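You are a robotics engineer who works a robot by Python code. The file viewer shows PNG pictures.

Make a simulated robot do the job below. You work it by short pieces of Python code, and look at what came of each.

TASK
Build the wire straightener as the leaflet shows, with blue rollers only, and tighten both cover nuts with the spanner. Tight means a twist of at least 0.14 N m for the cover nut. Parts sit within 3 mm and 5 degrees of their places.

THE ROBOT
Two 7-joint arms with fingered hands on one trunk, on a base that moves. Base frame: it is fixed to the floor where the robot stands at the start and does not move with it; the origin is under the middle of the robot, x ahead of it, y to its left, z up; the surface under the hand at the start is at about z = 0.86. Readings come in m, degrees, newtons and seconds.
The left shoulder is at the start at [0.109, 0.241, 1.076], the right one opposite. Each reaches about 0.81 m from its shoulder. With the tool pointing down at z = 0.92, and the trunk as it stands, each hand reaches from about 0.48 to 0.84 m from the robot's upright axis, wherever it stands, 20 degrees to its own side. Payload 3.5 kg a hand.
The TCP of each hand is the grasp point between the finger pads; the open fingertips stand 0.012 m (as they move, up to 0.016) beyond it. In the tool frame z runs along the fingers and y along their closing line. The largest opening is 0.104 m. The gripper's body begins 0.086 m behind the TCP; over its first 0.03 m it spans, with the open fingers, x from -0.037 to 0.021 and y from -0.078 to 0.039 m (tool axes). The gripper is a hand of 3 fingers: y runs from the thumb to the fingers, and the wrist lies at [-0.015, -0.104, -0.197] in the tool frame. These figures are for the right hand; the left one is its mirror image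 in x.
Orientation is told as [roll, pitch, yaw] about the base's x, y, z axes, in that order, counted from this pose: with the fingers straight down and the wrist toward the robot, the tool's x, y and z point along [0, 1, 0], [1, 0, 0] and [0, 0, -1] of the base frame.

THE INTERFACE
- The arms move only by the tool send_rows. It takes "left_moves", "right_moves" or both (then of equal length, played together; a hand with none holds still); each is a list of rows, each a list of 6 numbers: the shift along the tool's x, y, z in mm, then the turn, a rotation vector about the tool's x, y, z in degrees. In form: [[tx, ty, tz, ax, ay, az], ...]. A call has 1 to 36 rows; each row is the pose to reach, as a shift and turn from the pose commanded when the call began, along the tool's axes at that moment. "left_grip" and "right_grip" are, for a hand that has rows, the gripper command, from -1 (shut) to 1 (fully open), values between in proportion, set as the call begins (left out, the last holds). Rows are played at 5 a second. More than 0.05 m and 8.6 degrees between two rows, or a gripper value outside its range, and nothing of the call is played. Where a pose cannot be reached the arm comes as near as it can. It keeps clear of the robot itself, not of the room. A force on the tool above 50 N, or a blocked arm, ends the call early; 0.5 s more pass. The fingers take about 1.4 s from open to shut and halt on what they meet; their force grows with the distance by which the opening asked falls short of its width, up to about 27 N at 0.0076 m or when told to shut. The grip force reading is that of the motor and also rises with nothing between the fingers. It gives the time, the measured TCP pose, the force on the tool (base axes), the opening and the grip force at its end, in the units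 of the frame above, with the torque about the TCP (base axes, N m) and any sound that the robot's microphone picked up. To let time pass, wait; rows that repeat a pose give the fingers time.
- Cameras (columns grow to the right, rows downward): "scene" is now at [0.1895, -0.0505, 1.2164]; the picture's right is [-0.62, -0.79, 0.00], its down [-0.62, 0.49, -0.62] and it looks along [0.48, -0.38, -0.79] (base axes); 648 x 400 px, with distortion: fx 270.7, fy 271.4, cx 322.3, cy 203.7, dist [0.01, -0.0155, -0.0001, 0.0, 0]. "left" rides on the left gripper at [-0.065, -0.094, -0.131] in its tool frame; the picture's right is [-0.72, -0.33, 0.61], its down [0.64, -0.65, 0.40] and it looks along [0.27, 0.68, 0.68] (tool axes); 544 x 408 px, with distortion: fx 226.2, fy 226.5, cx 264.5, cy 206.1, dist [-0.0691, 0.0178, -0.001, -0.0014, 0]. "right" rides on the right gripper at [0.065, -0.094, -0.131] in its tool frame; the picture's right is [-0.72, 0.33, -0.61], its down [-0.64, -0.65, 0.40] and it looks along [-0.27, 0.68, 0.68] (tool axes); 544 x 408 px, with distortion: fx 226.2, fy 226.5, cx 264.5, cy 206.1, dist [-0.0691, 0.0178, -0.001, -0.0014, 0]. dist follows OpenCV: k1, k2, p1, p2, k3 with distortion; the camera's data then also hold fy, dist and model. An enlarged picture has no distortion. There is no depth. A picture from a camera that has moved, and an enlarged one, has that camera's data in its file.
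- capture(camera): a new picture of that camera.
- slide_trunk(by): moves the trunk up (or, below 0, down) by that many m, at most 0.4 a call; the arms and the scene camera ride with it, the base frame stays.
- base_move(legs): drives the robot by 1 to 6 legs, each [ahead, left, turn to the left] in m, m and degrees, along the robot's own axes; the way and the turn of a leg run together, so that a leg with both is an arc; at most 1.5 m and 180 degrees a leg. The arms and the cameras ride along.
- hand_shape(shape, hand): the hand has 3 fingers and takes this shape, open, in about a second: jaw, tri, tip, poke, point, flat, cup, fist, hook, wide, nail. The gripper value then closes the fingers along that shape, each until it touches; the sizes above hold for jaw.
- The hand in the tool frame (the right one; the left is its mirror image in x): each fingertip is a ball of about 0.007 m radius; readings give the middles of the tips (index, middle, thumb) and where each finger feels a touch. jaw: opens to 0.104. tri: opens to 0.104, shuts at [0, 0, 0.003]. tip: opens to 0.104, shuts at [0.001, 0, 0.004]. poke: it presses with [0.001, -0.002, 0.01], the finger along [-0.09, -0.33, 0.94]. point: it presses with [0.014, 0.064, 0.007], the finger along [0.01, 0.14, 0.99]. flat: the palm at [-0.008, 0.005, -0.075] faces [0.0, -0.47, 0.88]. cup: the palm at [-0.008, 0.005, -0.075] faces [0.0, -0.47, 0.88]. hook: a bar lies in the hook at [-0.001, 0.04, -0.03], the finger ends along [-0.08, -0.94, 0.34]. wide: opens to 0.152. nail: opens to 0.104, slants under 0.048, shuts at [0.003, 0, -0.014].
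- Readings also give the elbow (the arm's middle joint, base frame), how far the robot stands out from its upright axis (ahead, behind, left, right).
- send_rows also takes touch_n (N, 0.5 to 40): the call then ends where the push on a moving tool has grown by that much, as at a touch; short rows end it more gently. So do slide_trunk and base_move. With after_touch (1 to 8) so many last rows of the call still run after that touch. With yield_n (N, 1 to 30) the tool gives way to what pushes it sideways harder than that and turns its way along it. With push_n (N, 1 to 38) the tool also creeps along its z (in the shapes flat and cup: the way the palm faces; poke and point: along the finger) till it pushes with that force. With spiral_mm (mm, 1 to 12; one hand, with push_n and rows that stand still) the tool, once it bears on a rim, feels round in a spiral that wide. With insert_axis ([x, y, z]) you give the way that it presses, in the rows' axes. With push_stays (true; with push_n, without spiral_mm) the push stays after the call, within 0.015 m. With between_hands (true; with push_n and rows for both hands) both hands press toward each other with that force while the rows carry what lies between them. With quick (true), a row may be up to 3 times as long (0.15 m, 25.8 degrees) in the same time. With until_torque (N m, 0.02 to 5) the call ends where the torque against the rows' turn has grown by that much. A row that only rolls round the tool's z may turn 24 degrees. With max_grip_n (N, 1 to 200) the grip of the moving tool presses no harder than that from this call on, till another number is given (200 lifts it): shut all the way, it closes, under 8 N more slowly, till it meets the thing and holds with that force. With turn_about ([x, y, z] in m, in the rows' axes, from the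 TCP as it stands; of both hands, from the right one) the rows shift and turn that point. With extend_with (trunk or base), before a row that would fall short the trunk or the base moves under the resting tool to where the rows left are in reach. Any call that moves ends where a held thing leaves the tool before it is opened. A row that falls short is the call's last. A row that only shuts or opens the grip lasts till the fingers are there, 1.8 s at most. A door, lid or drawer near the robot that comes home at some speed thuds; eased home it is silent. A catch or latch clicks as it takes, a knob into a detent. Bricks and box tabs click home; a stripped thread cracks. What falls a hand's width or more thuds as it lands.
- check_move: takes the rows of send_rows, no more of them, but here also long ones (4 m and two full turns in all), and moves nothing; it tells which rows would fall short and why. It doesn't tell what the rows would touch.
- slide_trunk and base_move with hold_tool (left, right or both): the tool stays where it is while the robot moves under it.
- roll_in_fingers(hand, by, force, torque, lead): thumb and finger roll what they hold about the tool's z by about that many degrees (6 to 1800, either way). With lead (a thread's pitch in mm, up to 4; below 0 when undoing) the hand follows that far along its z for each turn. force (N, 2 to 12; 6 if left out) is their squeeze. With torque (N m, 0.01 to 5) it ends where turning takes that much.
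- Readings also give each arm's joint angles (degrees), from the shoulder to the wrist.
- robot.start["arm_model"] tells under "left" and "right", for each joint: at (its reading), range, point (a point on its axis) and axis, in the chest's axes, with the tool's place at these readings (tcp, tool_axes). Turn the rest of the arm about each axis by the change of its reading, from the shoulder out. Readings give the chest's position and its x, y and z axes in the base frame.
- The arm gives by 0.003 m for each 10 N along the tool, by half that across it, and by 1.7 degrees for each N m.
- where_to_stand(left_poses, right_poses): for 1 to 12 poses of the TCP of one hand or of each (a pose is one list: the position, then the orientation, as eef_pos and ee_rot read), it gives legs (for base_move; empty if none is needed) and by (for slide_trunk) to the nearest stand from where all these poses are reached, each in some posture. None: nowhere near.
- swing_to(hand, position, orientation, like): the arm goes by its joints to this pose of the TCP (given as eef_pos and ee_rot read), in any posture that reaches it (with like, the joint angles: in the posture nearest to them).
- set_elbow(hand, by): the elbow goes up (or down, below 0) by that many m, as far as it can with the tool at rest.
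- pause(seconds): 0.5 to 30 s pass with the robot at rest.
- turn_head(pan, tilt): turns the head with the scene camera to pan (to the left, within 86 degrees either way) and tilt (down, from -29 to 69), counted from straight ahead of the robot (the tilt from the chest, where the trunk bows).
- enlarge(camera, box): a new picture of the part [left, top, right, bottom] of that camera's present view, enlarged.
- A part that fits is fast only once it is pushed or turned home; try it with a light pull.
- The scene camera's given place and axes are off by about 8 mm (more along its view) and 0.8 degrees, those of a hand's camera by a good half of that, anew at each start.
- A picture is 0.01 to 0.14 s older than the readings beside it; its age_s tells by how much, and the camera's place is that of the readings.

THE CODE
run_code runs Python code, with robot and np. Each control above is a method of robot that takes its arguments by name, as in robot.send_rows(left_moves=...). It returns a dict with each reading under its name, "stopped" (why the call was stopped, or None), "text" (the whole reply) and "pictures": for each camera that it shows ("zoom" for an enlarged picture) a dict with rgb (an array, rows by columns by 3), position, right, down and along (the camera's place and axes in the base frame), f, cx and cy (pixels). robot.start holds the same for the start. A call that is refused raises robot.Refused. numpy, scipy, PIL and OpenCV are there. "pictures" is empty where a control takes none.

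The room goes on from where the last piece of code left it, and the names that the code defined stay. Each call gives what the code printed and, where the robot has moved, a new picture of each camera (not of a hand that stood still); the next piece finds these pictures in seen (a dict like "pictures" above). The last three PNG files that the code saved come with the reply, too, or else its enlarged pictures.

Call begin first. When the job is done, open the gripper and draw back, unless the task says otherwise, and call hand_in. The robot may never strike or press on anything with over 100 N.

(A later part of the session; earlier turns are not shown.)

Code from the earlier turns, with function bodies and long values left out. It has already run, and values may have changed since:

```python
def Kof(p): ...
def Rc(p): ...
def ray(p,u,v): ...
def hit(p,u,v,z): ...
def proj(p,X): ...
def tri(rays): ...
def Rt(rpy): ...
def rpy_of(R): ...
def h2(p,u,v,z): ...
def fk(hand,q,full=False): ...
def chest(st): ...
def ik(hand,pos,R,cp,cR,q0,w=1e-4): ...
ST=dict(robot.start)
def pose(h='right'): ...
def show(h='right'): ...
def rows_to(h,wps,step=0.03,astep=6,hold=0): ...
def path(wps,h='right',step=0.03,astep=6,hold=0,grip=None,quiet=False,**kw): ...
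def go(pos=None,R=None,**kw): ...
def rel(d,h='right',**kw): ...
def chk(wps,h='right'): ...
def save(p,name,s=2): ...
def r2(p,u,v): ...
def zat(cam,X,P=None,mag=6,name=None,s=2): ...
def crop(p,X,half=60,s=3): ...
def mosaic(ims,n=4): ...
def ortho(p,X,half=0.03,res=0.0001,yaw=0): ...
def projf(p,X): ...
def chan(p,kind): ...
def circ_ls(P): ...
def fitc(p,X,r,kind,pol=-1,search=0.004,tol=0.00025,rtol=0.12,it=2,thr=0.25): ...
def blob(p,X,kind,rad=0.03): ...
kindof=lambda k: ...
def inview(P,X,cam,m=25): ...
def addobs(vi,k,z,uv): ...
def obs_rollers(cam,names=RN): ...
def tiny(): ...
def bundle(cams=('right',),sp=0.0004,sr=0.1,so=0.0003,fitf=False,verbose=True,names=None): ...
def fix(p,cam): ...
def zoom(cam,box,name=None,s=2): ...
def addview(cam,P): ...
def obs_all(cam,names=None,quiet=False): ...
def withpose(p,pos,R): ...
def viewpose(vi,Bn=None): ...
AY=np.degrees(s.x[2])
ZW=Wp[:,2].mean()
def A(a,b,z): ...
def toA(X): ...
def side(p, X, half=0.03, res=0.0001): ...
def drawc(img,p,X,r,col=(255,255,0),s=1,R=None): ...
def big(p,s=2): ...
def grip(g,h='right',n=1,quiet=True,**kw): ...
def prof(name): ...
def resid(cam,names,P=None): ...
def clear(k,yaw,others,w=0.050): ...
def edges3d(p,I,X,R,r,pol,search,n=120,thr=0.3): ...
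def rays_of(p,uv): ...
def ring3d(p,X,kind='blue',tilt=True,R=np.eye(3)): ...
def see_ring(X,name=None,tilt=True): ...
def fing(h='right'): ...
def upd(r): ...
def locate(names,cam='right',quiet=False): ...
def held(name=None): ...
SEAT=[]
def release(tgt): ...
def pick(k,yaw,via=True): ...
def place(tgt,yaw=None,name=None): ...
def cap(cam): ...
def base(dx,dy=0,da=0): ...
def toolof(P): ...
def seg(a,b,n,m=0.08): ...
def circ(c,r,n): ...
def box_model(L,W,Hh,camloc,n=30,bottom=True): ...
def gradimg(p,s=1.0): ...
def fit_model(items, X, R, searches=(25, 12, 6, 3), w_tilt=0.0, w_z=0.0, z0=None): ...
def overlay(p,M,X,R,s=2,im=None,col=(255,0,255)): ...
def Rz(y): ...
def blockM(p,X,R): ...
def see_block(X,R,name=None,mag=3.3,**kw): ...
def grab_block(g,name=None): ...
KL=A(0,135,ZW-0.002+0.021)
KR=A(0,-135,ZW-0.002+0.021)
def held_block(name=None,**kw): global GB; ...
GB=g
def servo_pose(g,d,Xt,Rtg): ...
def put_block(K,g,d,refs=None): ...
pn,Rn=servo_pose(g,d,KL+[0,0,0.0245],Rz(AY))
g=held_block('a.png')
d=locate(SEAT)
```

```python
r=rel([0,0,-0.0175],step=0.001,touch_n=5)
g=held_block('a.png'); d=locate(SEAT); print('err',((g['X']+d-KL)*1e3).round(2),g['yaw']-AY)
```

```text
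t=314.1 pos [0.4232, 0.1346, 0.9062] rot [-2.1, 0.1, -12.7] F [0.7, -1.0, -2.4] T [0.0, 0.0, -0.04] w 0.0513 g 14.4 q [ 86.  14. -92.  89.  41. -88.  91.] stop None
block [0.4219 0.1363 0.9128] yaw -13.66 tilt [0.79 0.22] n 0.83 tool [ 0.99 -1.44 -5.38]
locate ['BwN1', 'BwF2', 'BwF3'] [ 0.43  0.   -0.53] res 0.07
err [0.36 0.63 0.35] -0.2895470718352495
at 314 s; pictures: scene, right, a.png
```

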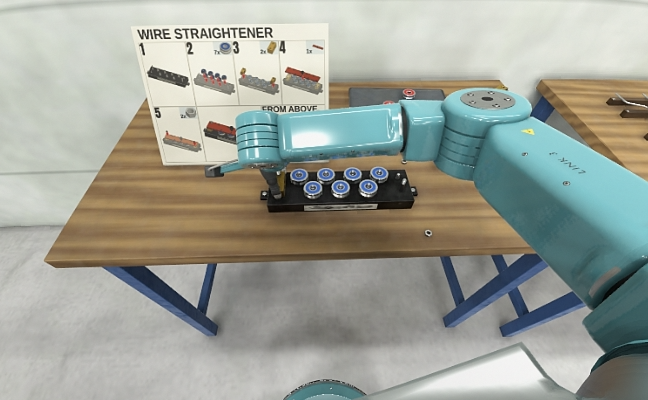

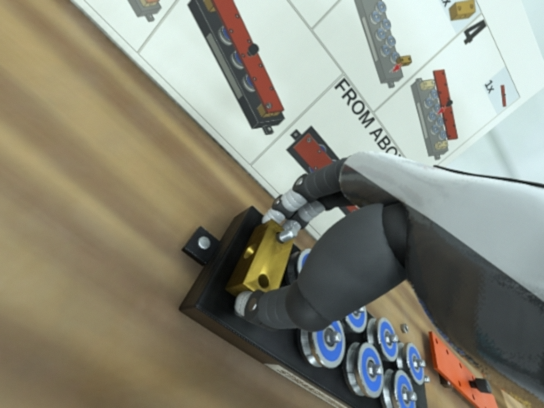

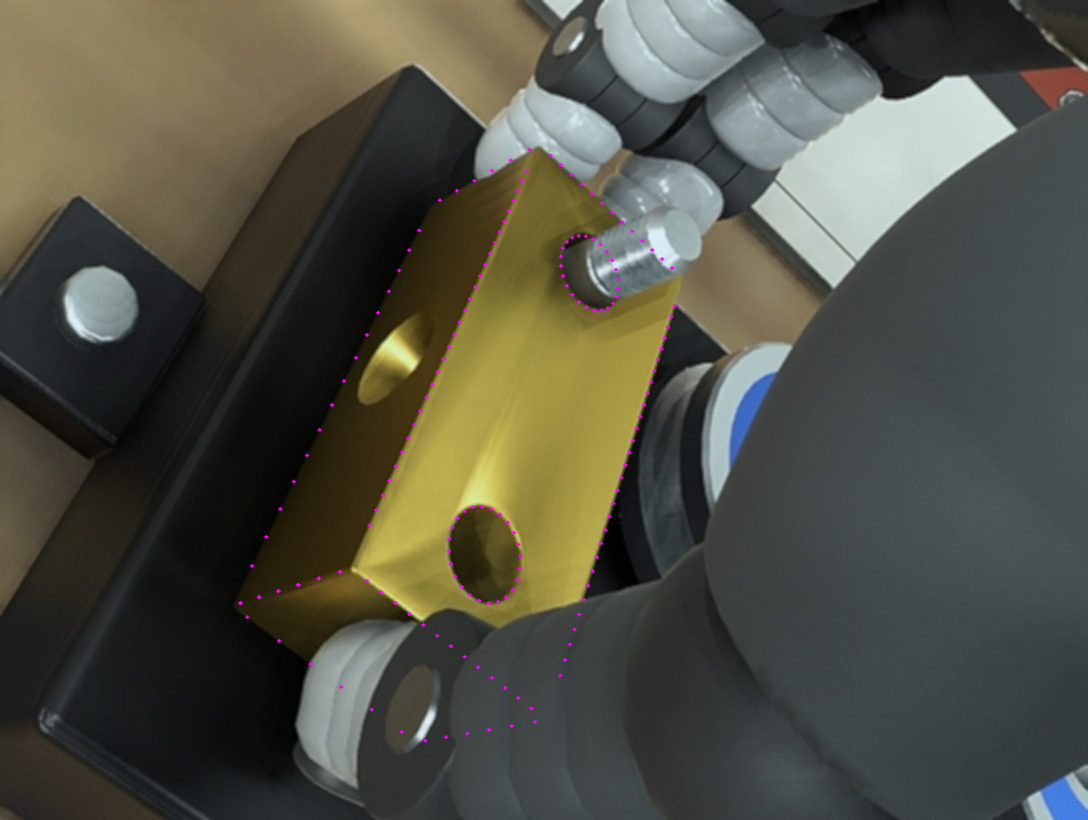

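```python
r=rel([0,0,-0.003],step=0.0007,touch_n=3.5)
grip(0.3);grip(0.3,n=2)
rel([0,0,0.04],step=0.008,hold=1)
g=see_block(KL,Rz(AY),'a.png'); d=locate(SEAT); print('err',((g['X']+d-KL)*1e3).round(2),g['yaw']-AY)
go([0.36,0.05,1.0],[0,0,AY])
upd(robot.turn_head(pan=-50,tilt=35))
K2=np.array([0.655,-0.61,0.8825])
zs=zat('scene',K2,name='b.png')
```

```text
t=315.3 pos [0.4231, 0.1343, 0.906] rot [-2.1, 0.1, -12.7] F [0.3, 0.2, -1.4] T [0.03, 0.01, 0.01] w 0.0513 g 14.1 q [ 86.  14. -92.  89.  41. -88.  91.] stop stopped in row 4 (right hand): the force on the tool changed by as much as was asked; the commanded pose now lies on the row's line, as far along as the tool got
t=318.4 pos [0.4233, 0.1343, 0.9475] rot [-2.1, 0.1, -12.7] F [0.5, -0.4, -0.5] T [0.02, -0.01, -0.01] w 0.0681 g 0.0 q [ 89.  14. -88.  91.  44. -91.  89.] stop None
block [0.4226 0.1352 0.9117] yaw -13.23 tilt [ 0.19 -0.17] n 0.88 tool [ 2.41 -0.87 34.74]
locate ['BwN1', 'BwF2', 'BwF3'] [-0.27 -0.15 -0.45] res 0.1
err [ 0.28 -0.67 -0.68] 0.14402267553208148
t=319.7 pos [0.3606, 0.0507, 0.9986] rot [0.1, -0.3, -13.3] F [0.7, 0.1, 0.0] T [0.0, 0.02, -0.03] w 0.0684 g 0.1 q [ 92.  34. -83. 119.  50. -99.  94.] stop None
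at 321 s; pictures: scene, right, a.png, b.png
```

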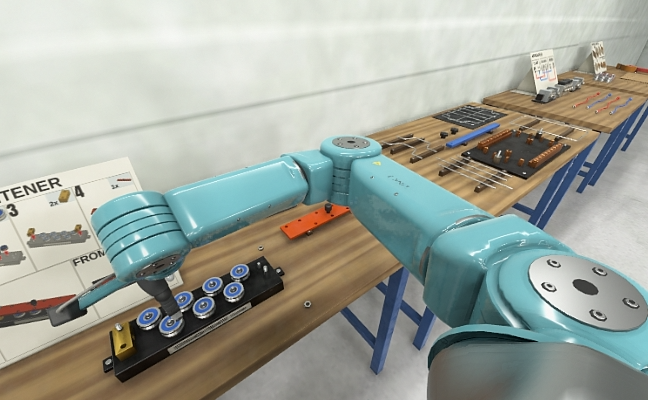

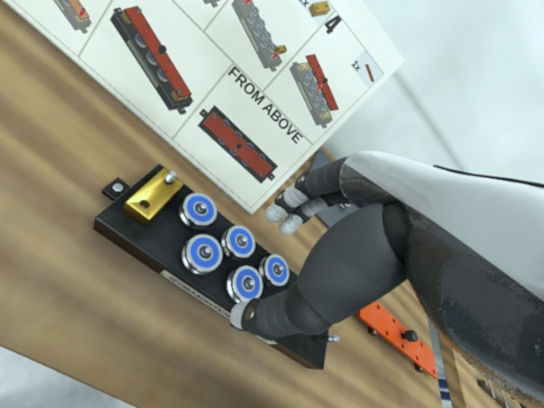

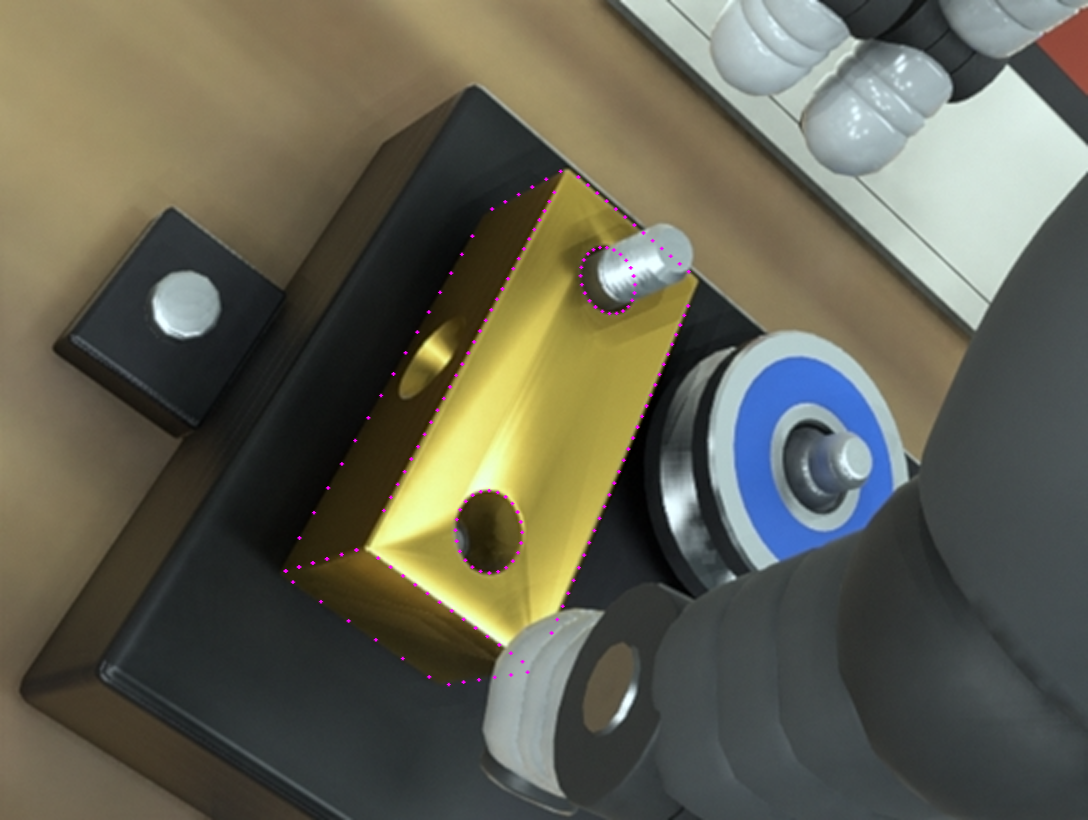

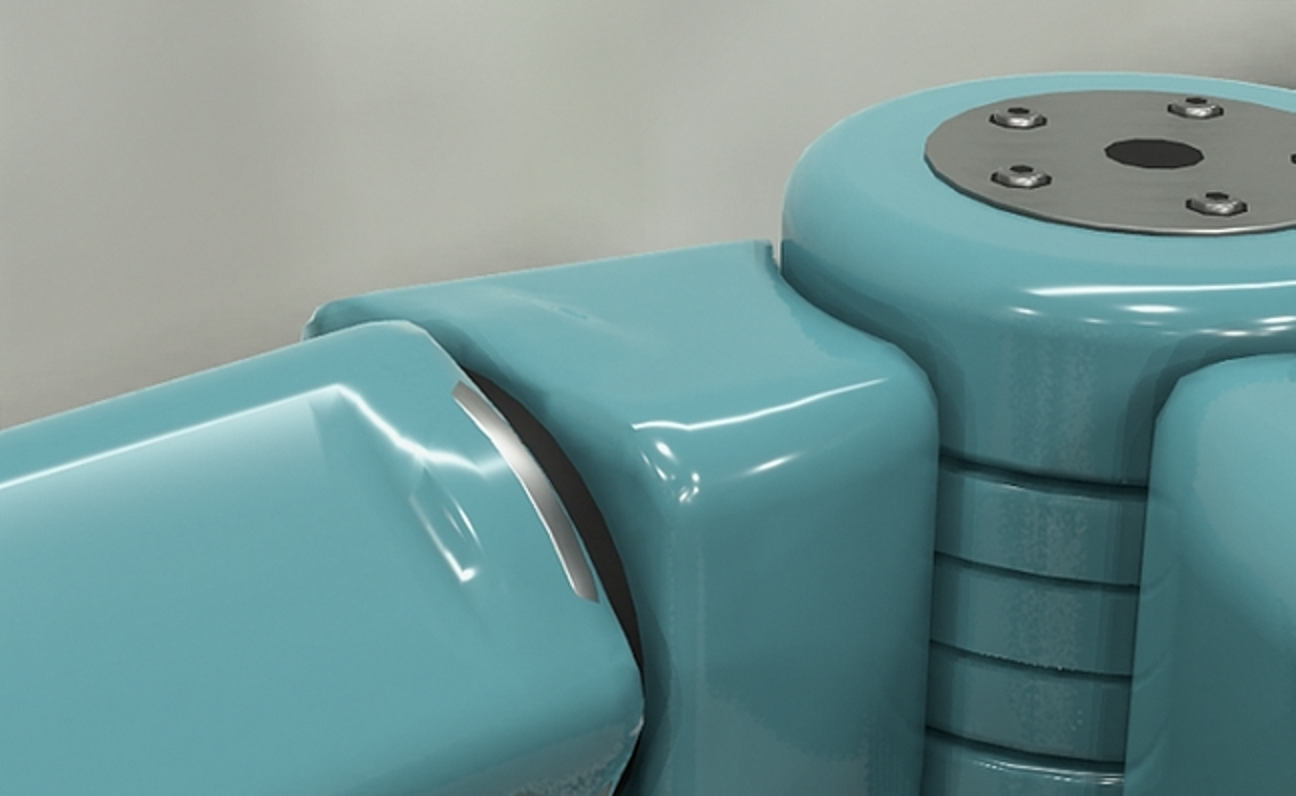

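```python
go([0.36,-0.05,1.02],[0,0,AY])
upd(robot.turn_head(pan=-25,tilt=42))
r=upd(robot.base_move(legs=[[0.03,-0.39,0],[0.06,0,0]]));print(ST['robot x, y, heading'],r['stopped']);show()
go([0.60,-0.59,0.98],[0,0,-25],hold=2)
z1=zat('right',K2,mag=3.5,name='a.png')
```

```text
t=322.3 pos [0.3586, -0.0501, 1.0213] rot [0.1, -0.2, -13.3] F [-0.2, 0.5, 0.2] T [0.0, 0.0, -0.03] w 0.0684 g 0.1 q [ 93.  53. -80. 125.  54. -92.  82.] stop None
[-0.0419, -0.2237, 0.1] None
t=327.1 pos [0.4488, -0.4402, 1.021] rot [-0.2, -0.1, -13.4] F [-0.3, -0.3, 0.7] T [0.01, -0.01, -0.04] w 0.0684 g 0.0 q [ 93.  53. -80. 125.  54. -92.  82.] stop None
t=329.1 pos [0.6007, -0.5894, 0.9787] rot [0.1, 0.5, -25.0] F [0.1, -0.2, -0.3] T [0.07, 0.0, -0.05] w 0.0684 g 0.2 q [ 89.  49. -81.  78.  54. -71.  59.] stop None
at 329 s; pictures: scene, right, left, a.png
```

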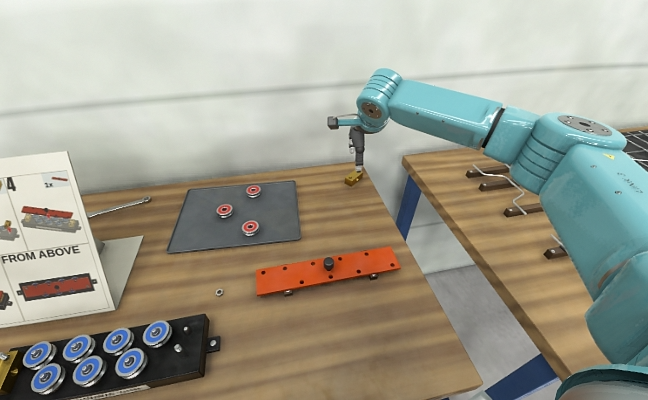

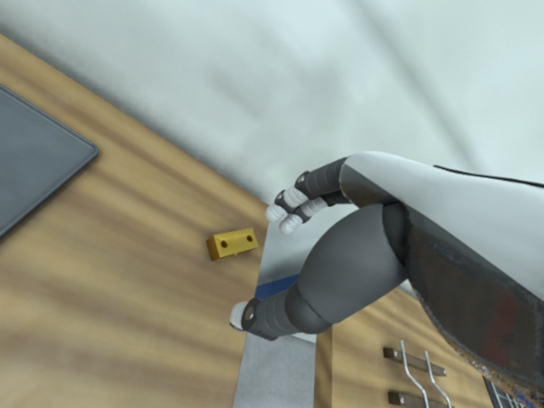

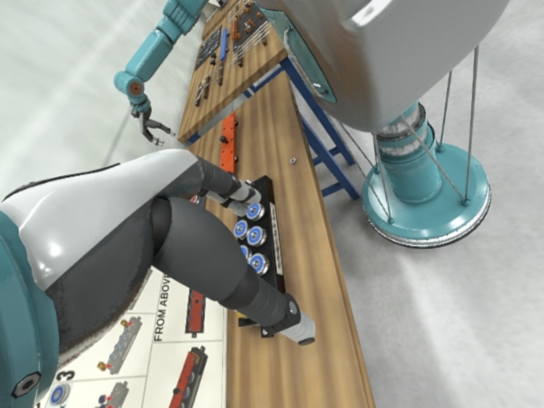

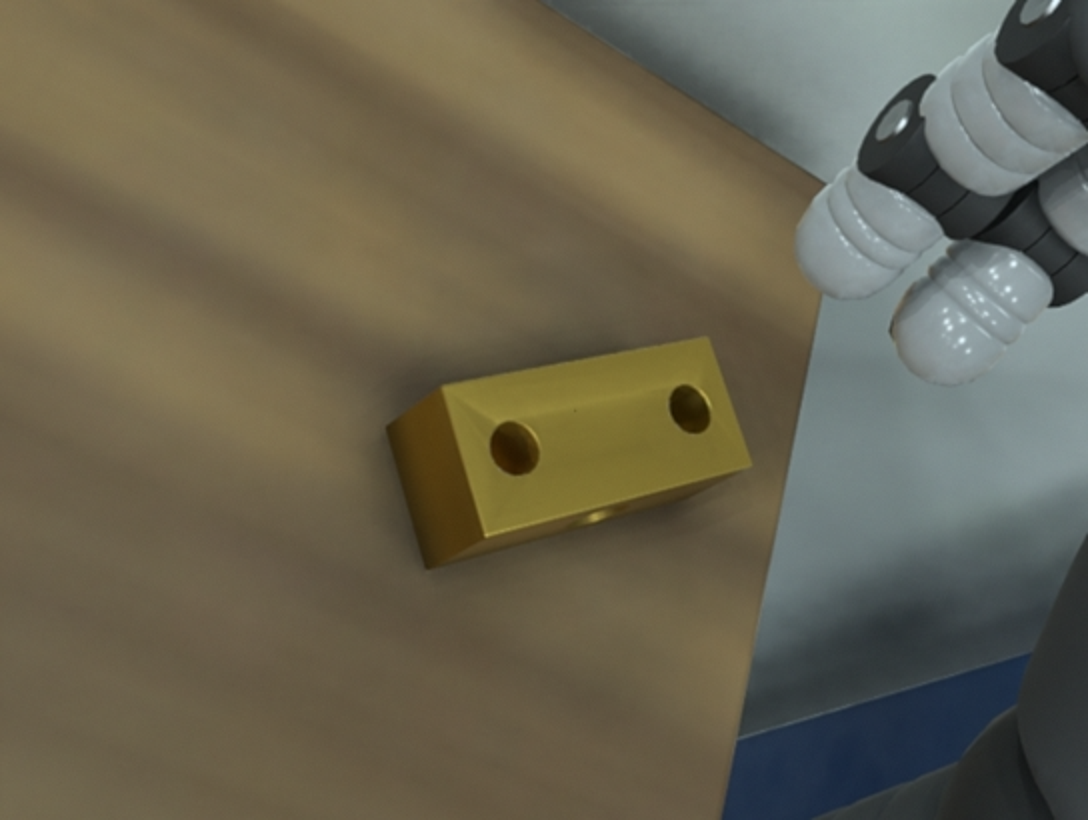

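```python
a=h2(z1,514,447,0.8825);b=h2(z1,690,409,0.8825);y2=np.degrees(np.arctan2(*(b-a)[[1,0]]));print(a,b,y2,np.linalg.norm(b-a))
g=see_block((a+b)/2,Rz(y2),'a.png',w_tilt=3)
K2=g['X'].copy();y2=g['yaw']
cp,cR=chest(ST);qn=np.array(ST['right_joint angles'])
for dz in(0.09,-0.005):
    q,e,m=ik('right',K2+[0,0,dz],Rt([0,0,y2]),cp,cR,qn);print(round(e*1e3,1),q.round())
chk([(K2+[0,0,0.09],[0,0,y2]),(K2+[0,0,-0.005],None)])
```

```text
[ 0.6456 -0.6036  0.8825] [ 0.6609 -0.6387  0.8825] -66.56063987014377 0.038268551565578596
block [ 0.6528 -0.6206  0.8831] yaw -66.11 tilt [0.17 0.06] n 0.95 tool [-4.99 61.03 96.55]
0.0 [ 91.  22. -76.  31.  41. -82.  77.]
2.6 [ 84.  12. -73.  12.  37. -66.  76.]
right hand would fall short: row 8 (row 8: the arm is stretched; short by 0.018 m and 0.0 degrees; the last pose is in reach with the trunk moved by -0.1 m; with extend_with the robot looks for a place from which the rows are in reach)
right fingertips at the last pose, as now bent (base frame): [[0.679, -0.655, 0.876], [0.662, -0.663, 0.876], [0.637, -0.583, 0.876]]
at 329 s; pictures: scene, a.png
```

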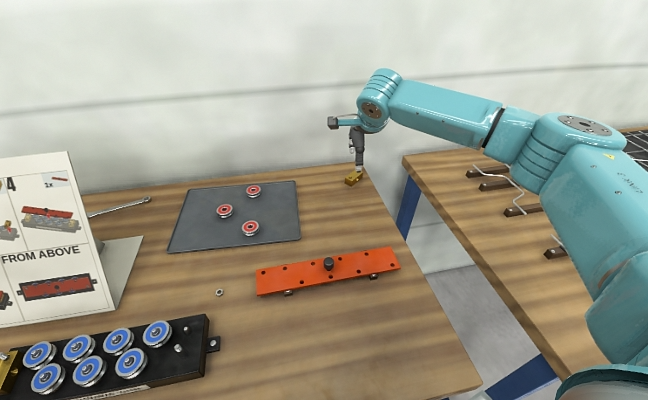

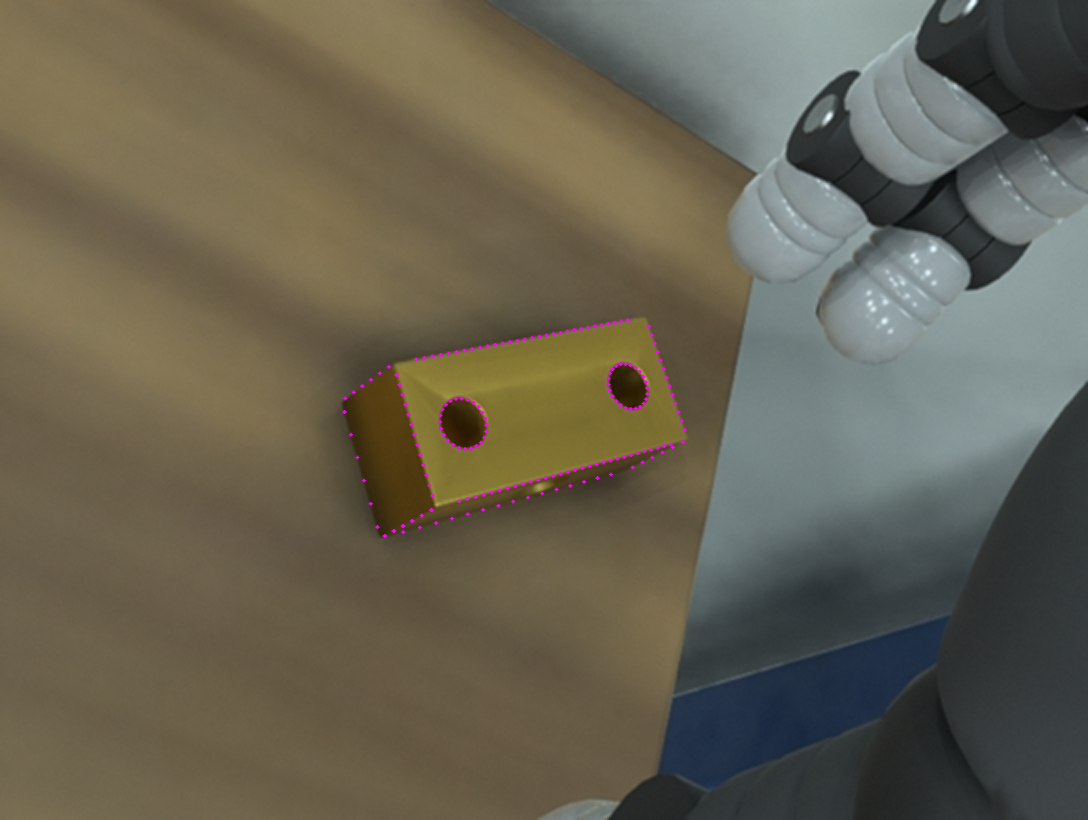

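```python
rel([0,0,0.06])
upd(robot.slide_trunk(by=-0.06));show();show('left')
base(0.025)
chk([(K2+[0,0,0.09],[0,0,y2]),(K2+[0,0,-0.005],None)])
path([(K2+[0,0,0.09],[0,0,y2]),(K2+[0,0,0.025],None)],hold=2,grip=0.3)
g=see_block(K2,Rz(y2),'a.png',w_tilt=3)
```

```text
t=329.9 pos [0.6013, -0.5905, 1.0386] rot [0.1, 0.4, -25.1] F [-0.2, -0.6, 0.8] T [-0.01, 0.01, -0.02] w 0.0684 g 0.2 q [ 95.  49. -78.  78.  56. -78.  55.] stop None
t=331.2 pos [0.6, -0.5897, 0.9813] rot [0.2, 0.2, -25.2] F [-0.6, -0.6, 0.2] T [-0.04, -0.02, 0.01] w 0.0684 g 0.1 q [ 76.  44. -42.  85.  39. -93.  46.] stop None
t=331.2 pos [0.2439, 0.1808, 1.0405] rot [-0.2, 0.0, -84.8] F [-0.9, -0.7, 0.2] T [-0.01, -0.02, 0.0] w 0.1037 g 0.0 q [ 80. 109. -54. 117. 139. -89. -70.] stop None
base [-0.017, -0.2182, 0.2] None
every row is in reach
right fingertips at the last pose, as now bent (base frame): [[0.677, -0.655, 0.875], [0.661, -0.662, 0.875], [0.636, -0.582, 0.876]]
t=334.7 pos [0.6534, -0.6201, 0.9085] rot [0.1, 0.0, -66.1] F [0.6, 0.0, -0.4] T [0.01, 0.0, 0.01] w 0.0684 g 0.0 q [ 78.  30. -46.  60.  18. -98.  76.] stop None
block [ 0.6537 -0.6195  0.8808] yaw -66.0 tilt [-0.43 -0.08] n 0.9 tool [ 1.21 -0.   27.52]
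at 335 s; pictures: scene, right, left, a.png
```

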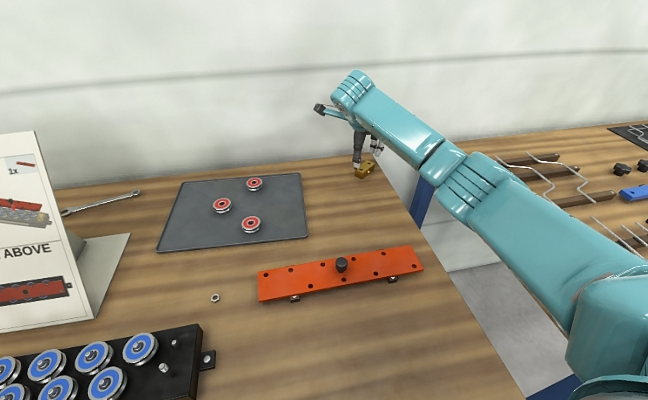

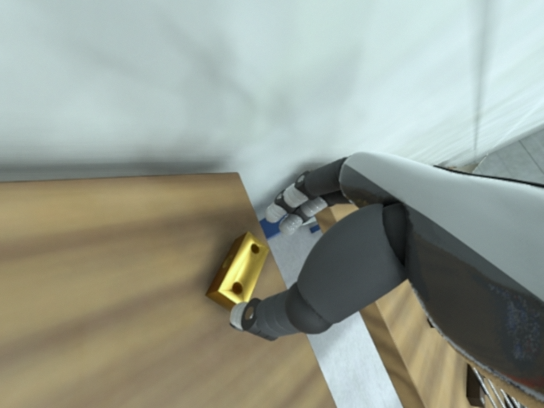

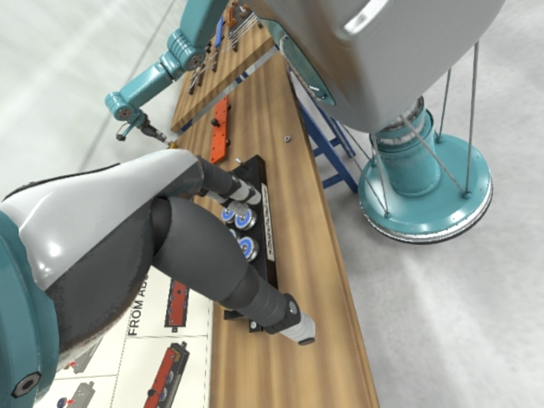

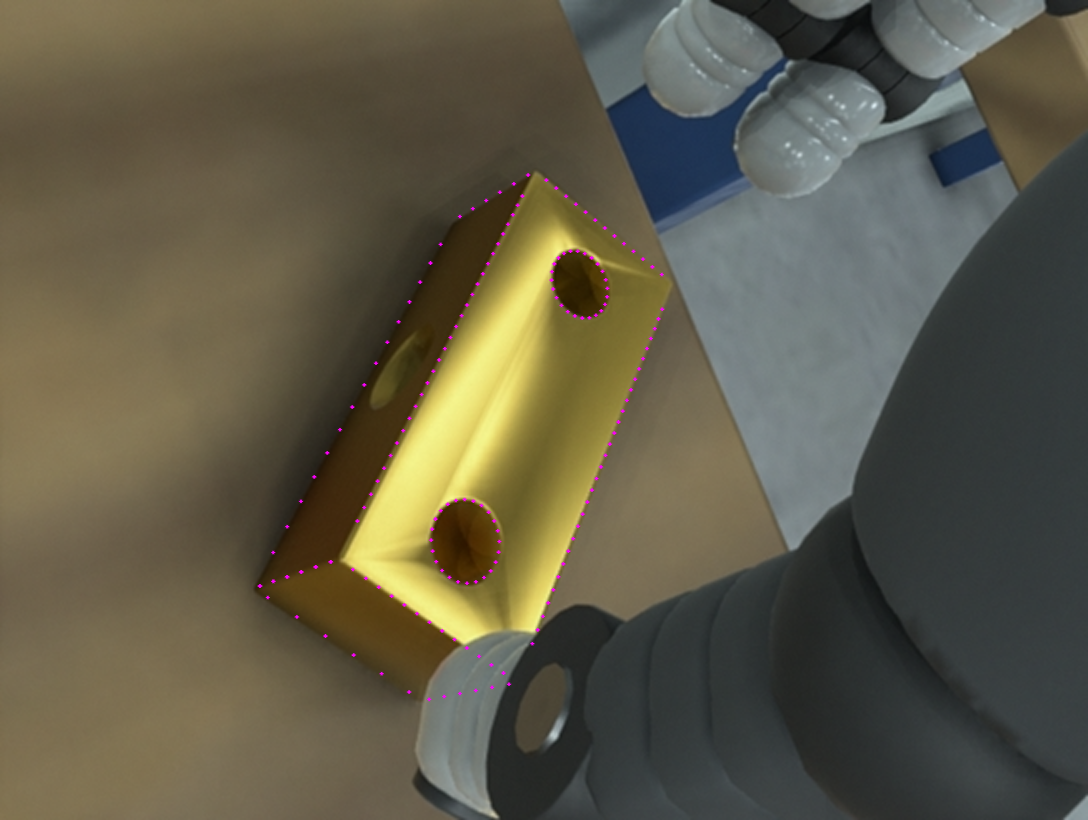

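```python
GB=grab_block(g);fing()
assert GB['n']>0.6 and abs(GB['tool'][2]+0.0055)<0.003
path([(pose()[0]*[1,1,0]+[0,0,0.97],None),([0.52,-0.50,0.98],[0,0,AY])])
upd(robot.slide_trunk(by=0.06))
r=upd(robot.base_move(legs=[[-0.12,0,0],[0,0.2,0]]));print(ST['robot x, y, heading'],r['stopped']);show()
upd(robot.turn_head(pan=-15,tilt=52))
path([(KR*[1,1,0]+[0,0,0.98],[0,0,AY]),(KR*[1,1,0]+[0,0,0.948],None)],hold=3)
g=held_block('a.png'); d=locate(SEAT)
print('err',((g['X']+d-KR)*1e3).round(2),g['yaw']-AY)
```

```text
t=337.3 pos [0.655, -0.6196, 0.8745] rot [0.0, 0.0, -66.1] F [-0.6, -0.2, -0.5] T [0.0, -0.06, 0.02] w 0.0684 g 0.0 q [ 75.  29. -48.  58.  19. -94.  78.] stop None
tips [[0.0092, 0.0411, 0.0042], [-0.0093, 0.0411, 0.0048], [0.0003, -0.0415, 0.0035]] touch None
t=339.5 pos [0.6551, -0.6198, 0.8744] rot [0.1, -0.1, -66.1] F [0.1, -0.8, 0.1] T [-0.07, -0.02, -0.03] w 0.0514 g 14.3 q [ 75.  29. -48.  58.  19. -94.  78.] stop None
tips [[0.0077, 0.0319, 0.0051], [-0.0091, 0.0326, 0.0035], [-0.0001, -0.0356, 0.003]] touch [[0.0085, 0.0275, 0.004], [-0.0082, 0.0277, 0.0037], [-0.0002, -0.0297, 0.0024]]
t=341.2 pos [0.6535, -0.621, 0.9149] rot [0.1, 0.0, -66.1] F [0.1, -0.5, -2.4] T [0.0, -0.01, -0.01] w 0.0515 g 14.0 q [ 79.  30. -47.  60.  19. -99.  76.] stop None
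block [ 0.6533 -0.6194  0.9219] yaw -66.49 tilt [0.18 0.01] n 0.81 tool [ 0.78 -0.85 -6.02]
tips [[0.0077, 0.0319, 0.0051], [-0.0091, 0.0326, 0.0035], [-0.0001, -0.0356, 0.003]] touch [[0.0076, 0.0279, 0.0042], [-0.0088, 0.0284, 0.0039], [-0.0002, -0.0302, 0.0038]]
t=343.9 pos [0.5212, -0.4994, 0.9813] rot [-0.1, 0.3, -13.3] F [0.5, 0.2, -3.2] T [-0.01, 0.01, -0.02] w 0.0517 g 13.9 q [  67.   49.  -39.  118.   46. -104.   56.] stop None
[-0.1353, -0.0223, 0.0] None
t=347.9 pos [0.3998, -0.3018, 1.0415] rot [-0.1, 0.2, -13.4] F [-0.4, 0.5, -2.5] T [0.01, 0.0, -0.04] w 0.0508 g 13.9 q [  60.   40.  -30.  113.   37. -108.   47.] stop None
t=351.5 pos [0.3595, -0.1269, 0.9471] rot [-0.1, 0.2, -13.4] F [-0.8, -0.3, -2.2] T [0.02, 0.01, 0.0] w 0.0515 g 14.1 q [  71.   28.  -70.  115.   33. -105.   84.] stop None
block [ 0.3587 -0.1255  0.9542] yaw -13.77 tilt [ 0.07 -0.86] n 0.85 tool [ 0.65 -1.28 -6.31]
locate ['BwN1', 'BwN2', 'BwF1', 'BwF2', 'BwF3'] [-0.5  -0.79 -0.75] res 0.31
err [-1.31  0.73 41.47] -0.3987250667625073
at 352 s; pictures: scene, right, left, a.png
```

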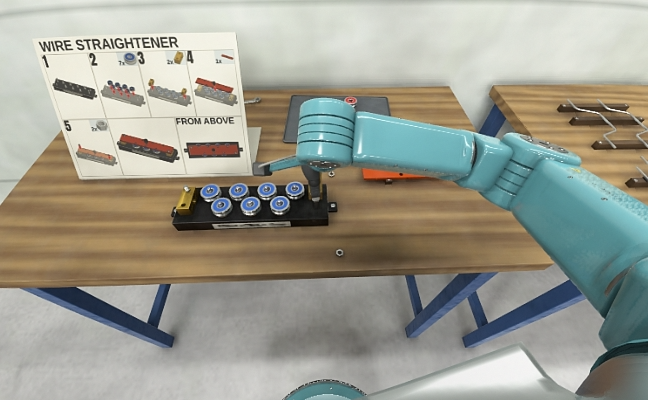

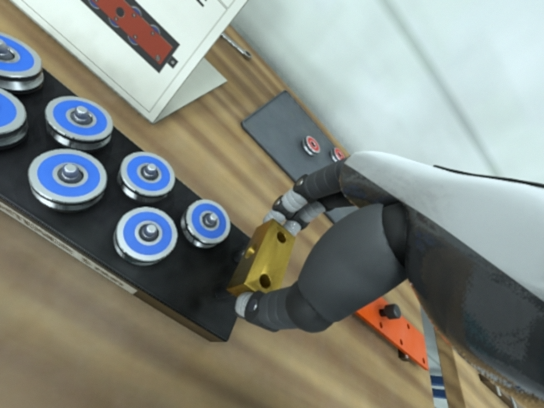

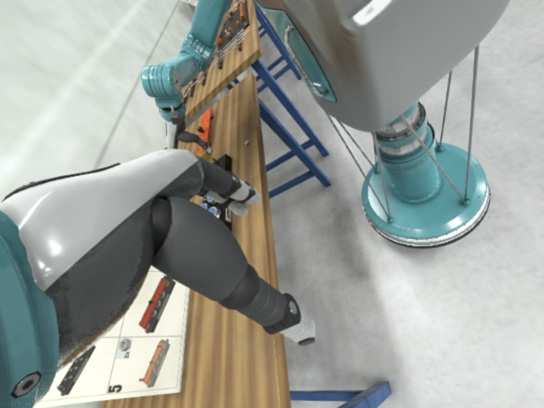

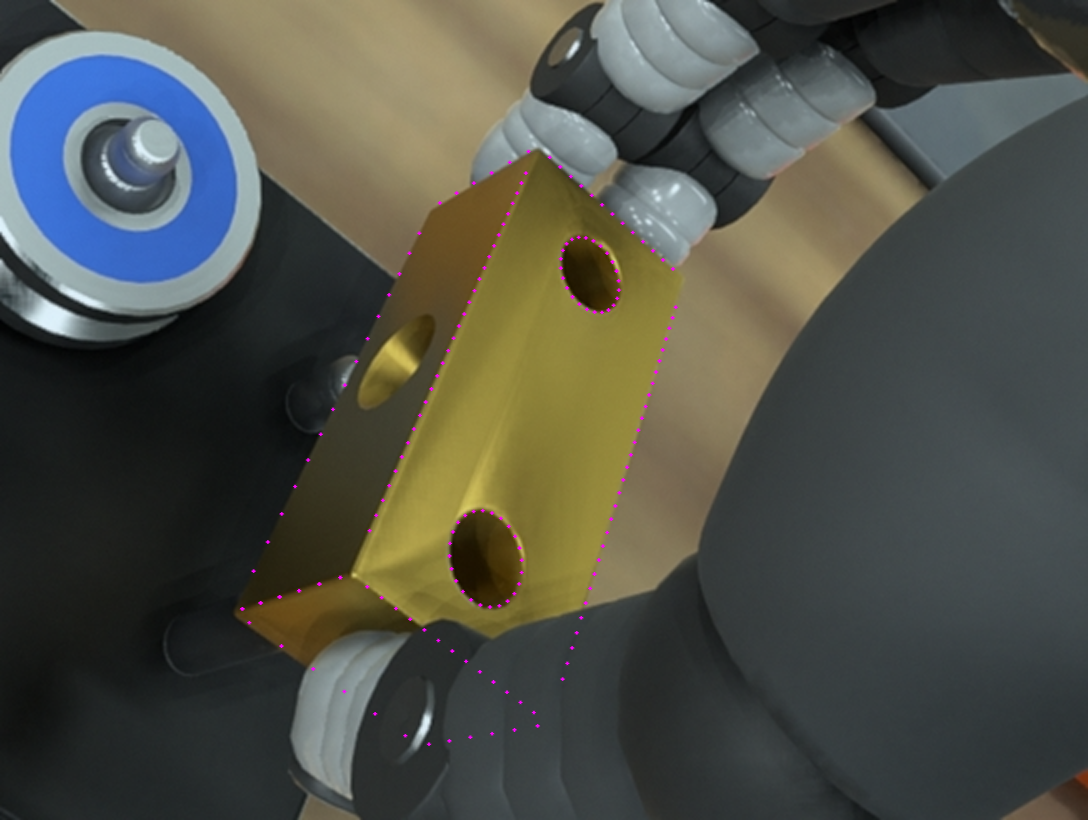

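```python
g,d=put_block(KR,g,d)
held_block('a.png')
```

```text
t=352.5 pos [0.3615, -0.1284, 0.9454] rot [-0.6, -0.3, -12.9] F [-0.5, -0.6, -1.9] T [0.0, -0.01, -0.02] w 0.0515 g 13.9 q [  72.   28.  -71.  115.   33. -104.   84.] stop None
block [ 0.3595 -0.1282  0.9522] yaw -13.37 tilt [-0.16 -0.4 ] n 0.85 tool [ 0.63 -1.24 -6.24]
locate ['BwN1', 'BwN2', 'BwF1', 'BwF2', 'BwF3'] [ 0.27  1.18 -1.58] res 0.09
err [ 0.24 -0.05 38.65] 0.008547169165087354
t=355.7 pos [0.3603, -0.1286, 0.932] rot [-1.1, -0.2, -13.0] F [-0.2, 0.0, -0.3] T [0.0, 0.05, -0.02] w 0.0515 g 14.0 q [  70.   28.  -72.  114.   31. -103.   84.] stop stopped in row 13 (right hand): the force on the tool changed by as much as was asked; the commanded pose now lies on the row's line, as far along as the tool got
block [ 0.3599 -0.1281  0.9386] yaw -12.29 tilt [ 0.12 -0.69] n 0.84 tool [ 0.43 -1.19 -6.53]
locate ['BwN1', 'BwN2', 'BwF1', 'BwF2', 'BwF3'] [-0.59  0.86 -1.06] res 0.19
err [-0.23 -0.23 25.58] 1.0818309206273717
block [ 0.3598 -0.128   0.9387] yaw -12.32 tilt [ 0.22 -0.68] n 0.85 tool [ 0.47 -1.27 -6.63]
at 356 s; pictures: scene, right, a.png
```

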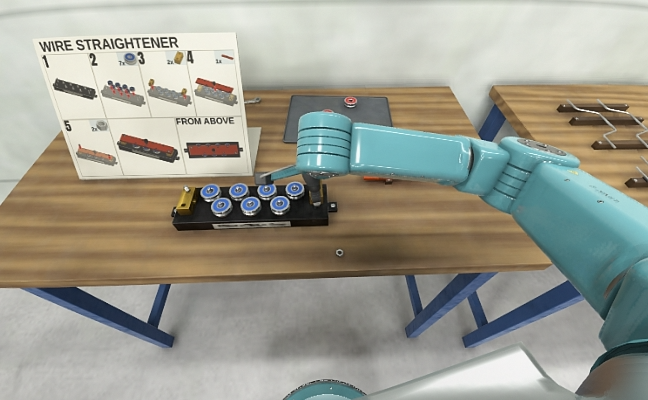

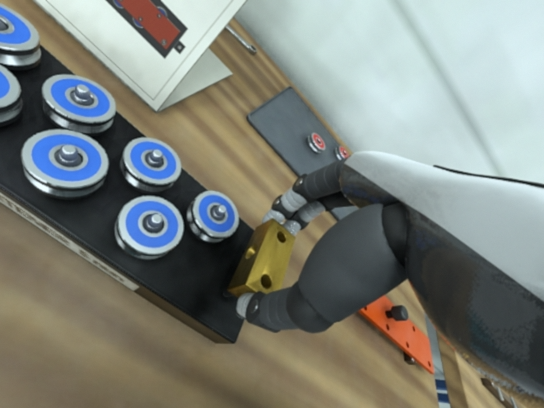

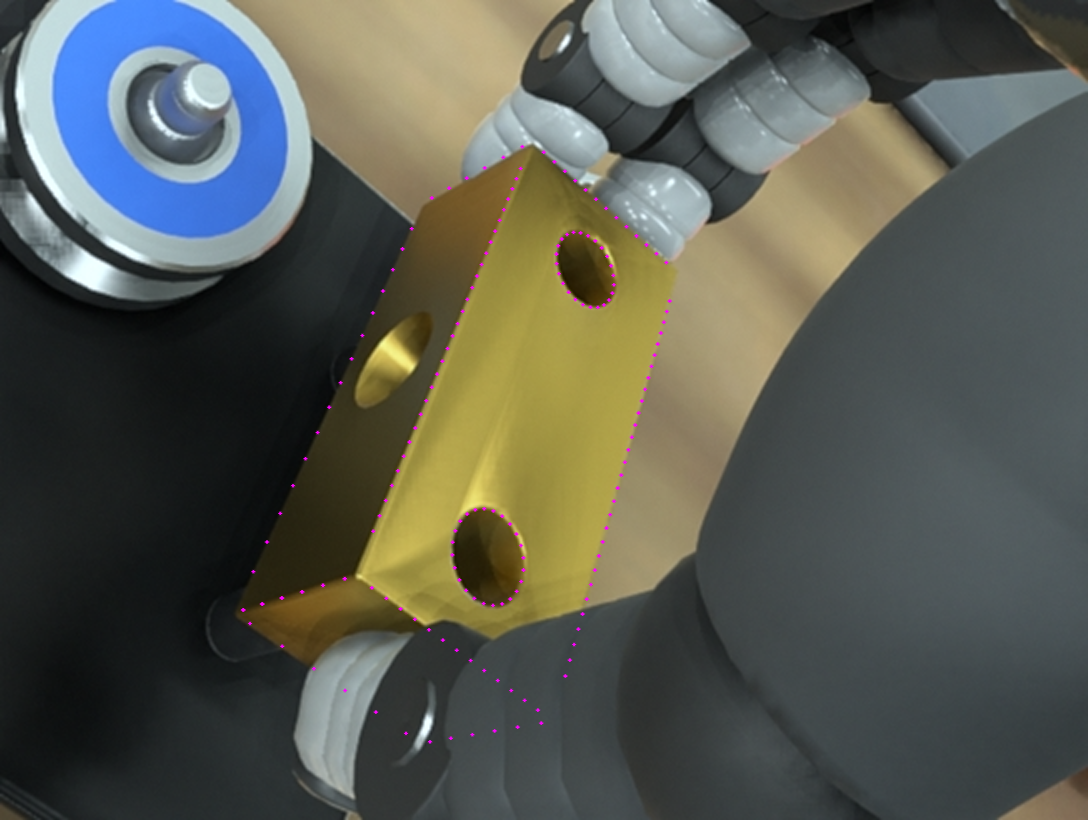

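```python
pn,Rn=servo_pose(g,d,KR+[0,0,0.026],Rz(AY))
r=path([(pn,Rn),(pn-[0,0,0.009],None)],step=0.001,touch_n=5)
g=held_block('a.png'); d=locate(SEAT); print('err',((g['X']+d-KR)*1e3).round(2),g['yaw']-AY)
if not r['stopped']:
    r=rel([0,0,-0.021],step=0.001,touch_n=5)
    g=held_block('a.png'); d=locate(SEAT); print('err',((g['X']+d-KR)*1e3).round(2),g['yaw']-AY)
```

```text
t=358.1 pos [0.3606, -0.1284, 0.922] rot [-1.9, -0.6, -14.1] F [-0.3, 1.2, -2.7] T [-0.04, -0.03, 0.0] w 0.0511 g 14.1 q [  69.   28.  -73.  113.   29. -104.   85.] stop None
block [ 0.3598 -0.1263  0.9279] yaw -14.31 tilt [-0.25  1.16] n 0.84 tool [ 0.95 -1.45 -6.19]
locate ['BwN1', 'BwN2', 'BwF1', 'BwF2', 'BwF3'] [-0.94 -0.81 -0.  ] res 0.11
err [-0.69 -0.07 15.94] -0.9319870418729082
t=362.8 pos [0.3611, -0.1273, 0.9055] rot [-1.9, -0.6, -14.1] F [0.0, -1.0, -1.3] T [0.0, 0.0, -0.01] w 0.0505 g 14.1 q [  68.   28.  -74.  112.   27. -102.   85.] stop stopped in row 21 (right hand): the force on the tool changed by as much as was asked; the commanded pose now lies on the row's line, as far along as the tool got
block [ 0.3591 -0.1262  0.912 ] yaw -14.68 tilt [ 0.26 -0.4 ] n 0.78 tool [ 1.25 -1.36 -6.48]
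locate ['BwN1', 'BwN2', 'BwF1', 'BwF2', 'BwF3'] [-0.   -0.32 -0.21] res 0.14
err [-0.4   0.49 -0.17] -1.3084399438841157
at 363 s; pictures: scene, right, a.png
```

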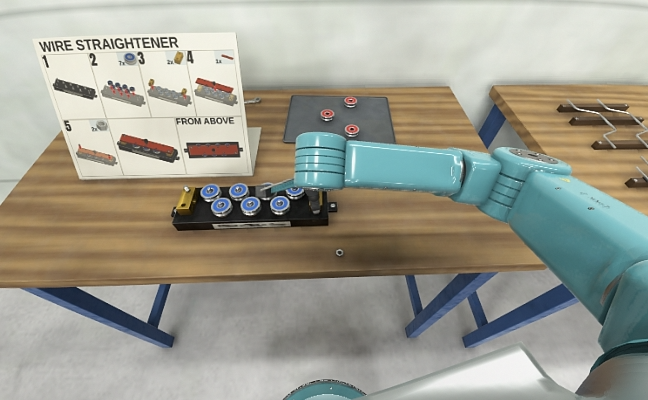

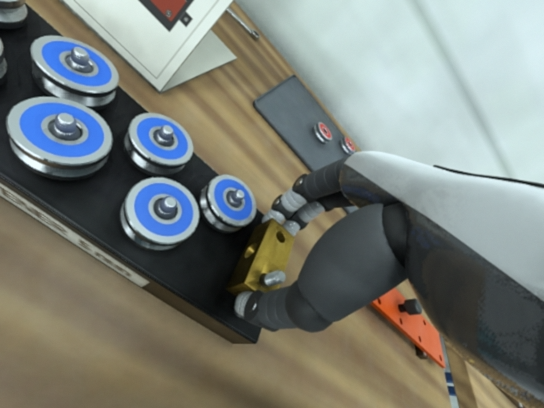

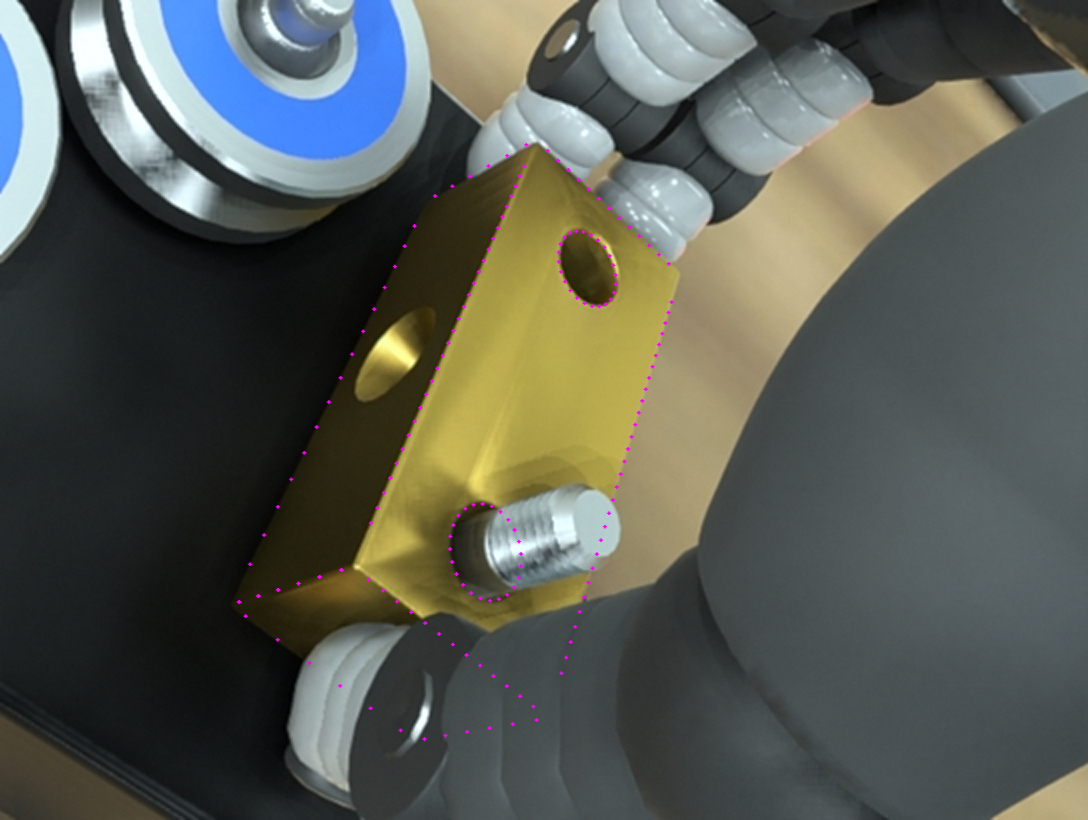

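```python
grip(0.3);grip(0.3,n=2)
rel([0,0,0.04],step=0.008,hold=1)
g=see_block(KR,Rz(AY)); d=locate(SEAT); print('err',((g['X']+d-KR)*1e3).round(2),g['yaw']-AY)
path([(pose()[0]+[0,0,0.04],None),([0.38,-0.47,1.03],[0,0,0])],hold=2)
CV=np.array([0.397,-0.405,0.878])
zc=zat('right',CV,mag=1.7,name='a.png')
zs=zat('scene',CV,mag=4,name='b.png')
```

```text
t=366.0 pos [0.3594, -0.1294, 0.9449] rot [-1.9, -0.6, -14.1] F [-0.9, 0.0, -0.1] T [0.04, -0.02, 0.0] w 0.0673 g 0.1 q [  71.   27.  -71.  114.   31. -106.   83.] stop None
block [ 0.3594 -0.1278  0.9124] yaw -14.6 tilt [ 0.23 -0.19] n 0.88 tool [ 2.95 -1.43 32.59]
locate ['BwN1', 'BwN2', 'BwF1', 'BwF2', 'BwF3'] [-0.05  1.12 -0.54] res 0.14
err [-0.2   0.31 -0.14] -1.2296656760043305
t=369.4 pos [0.3802, -0.468, 1.0306] rot [-0.1, 0.0, -0.2] F [0.5, -0.7, -0.8] T [-0.04, 0.0, 0.0] w 0.0673 g 0.1 q [ 74.  79. -56. 101.  74. -66.  22.] stop None
at 369 s; pictures: scene, right, a.png, b.png
```

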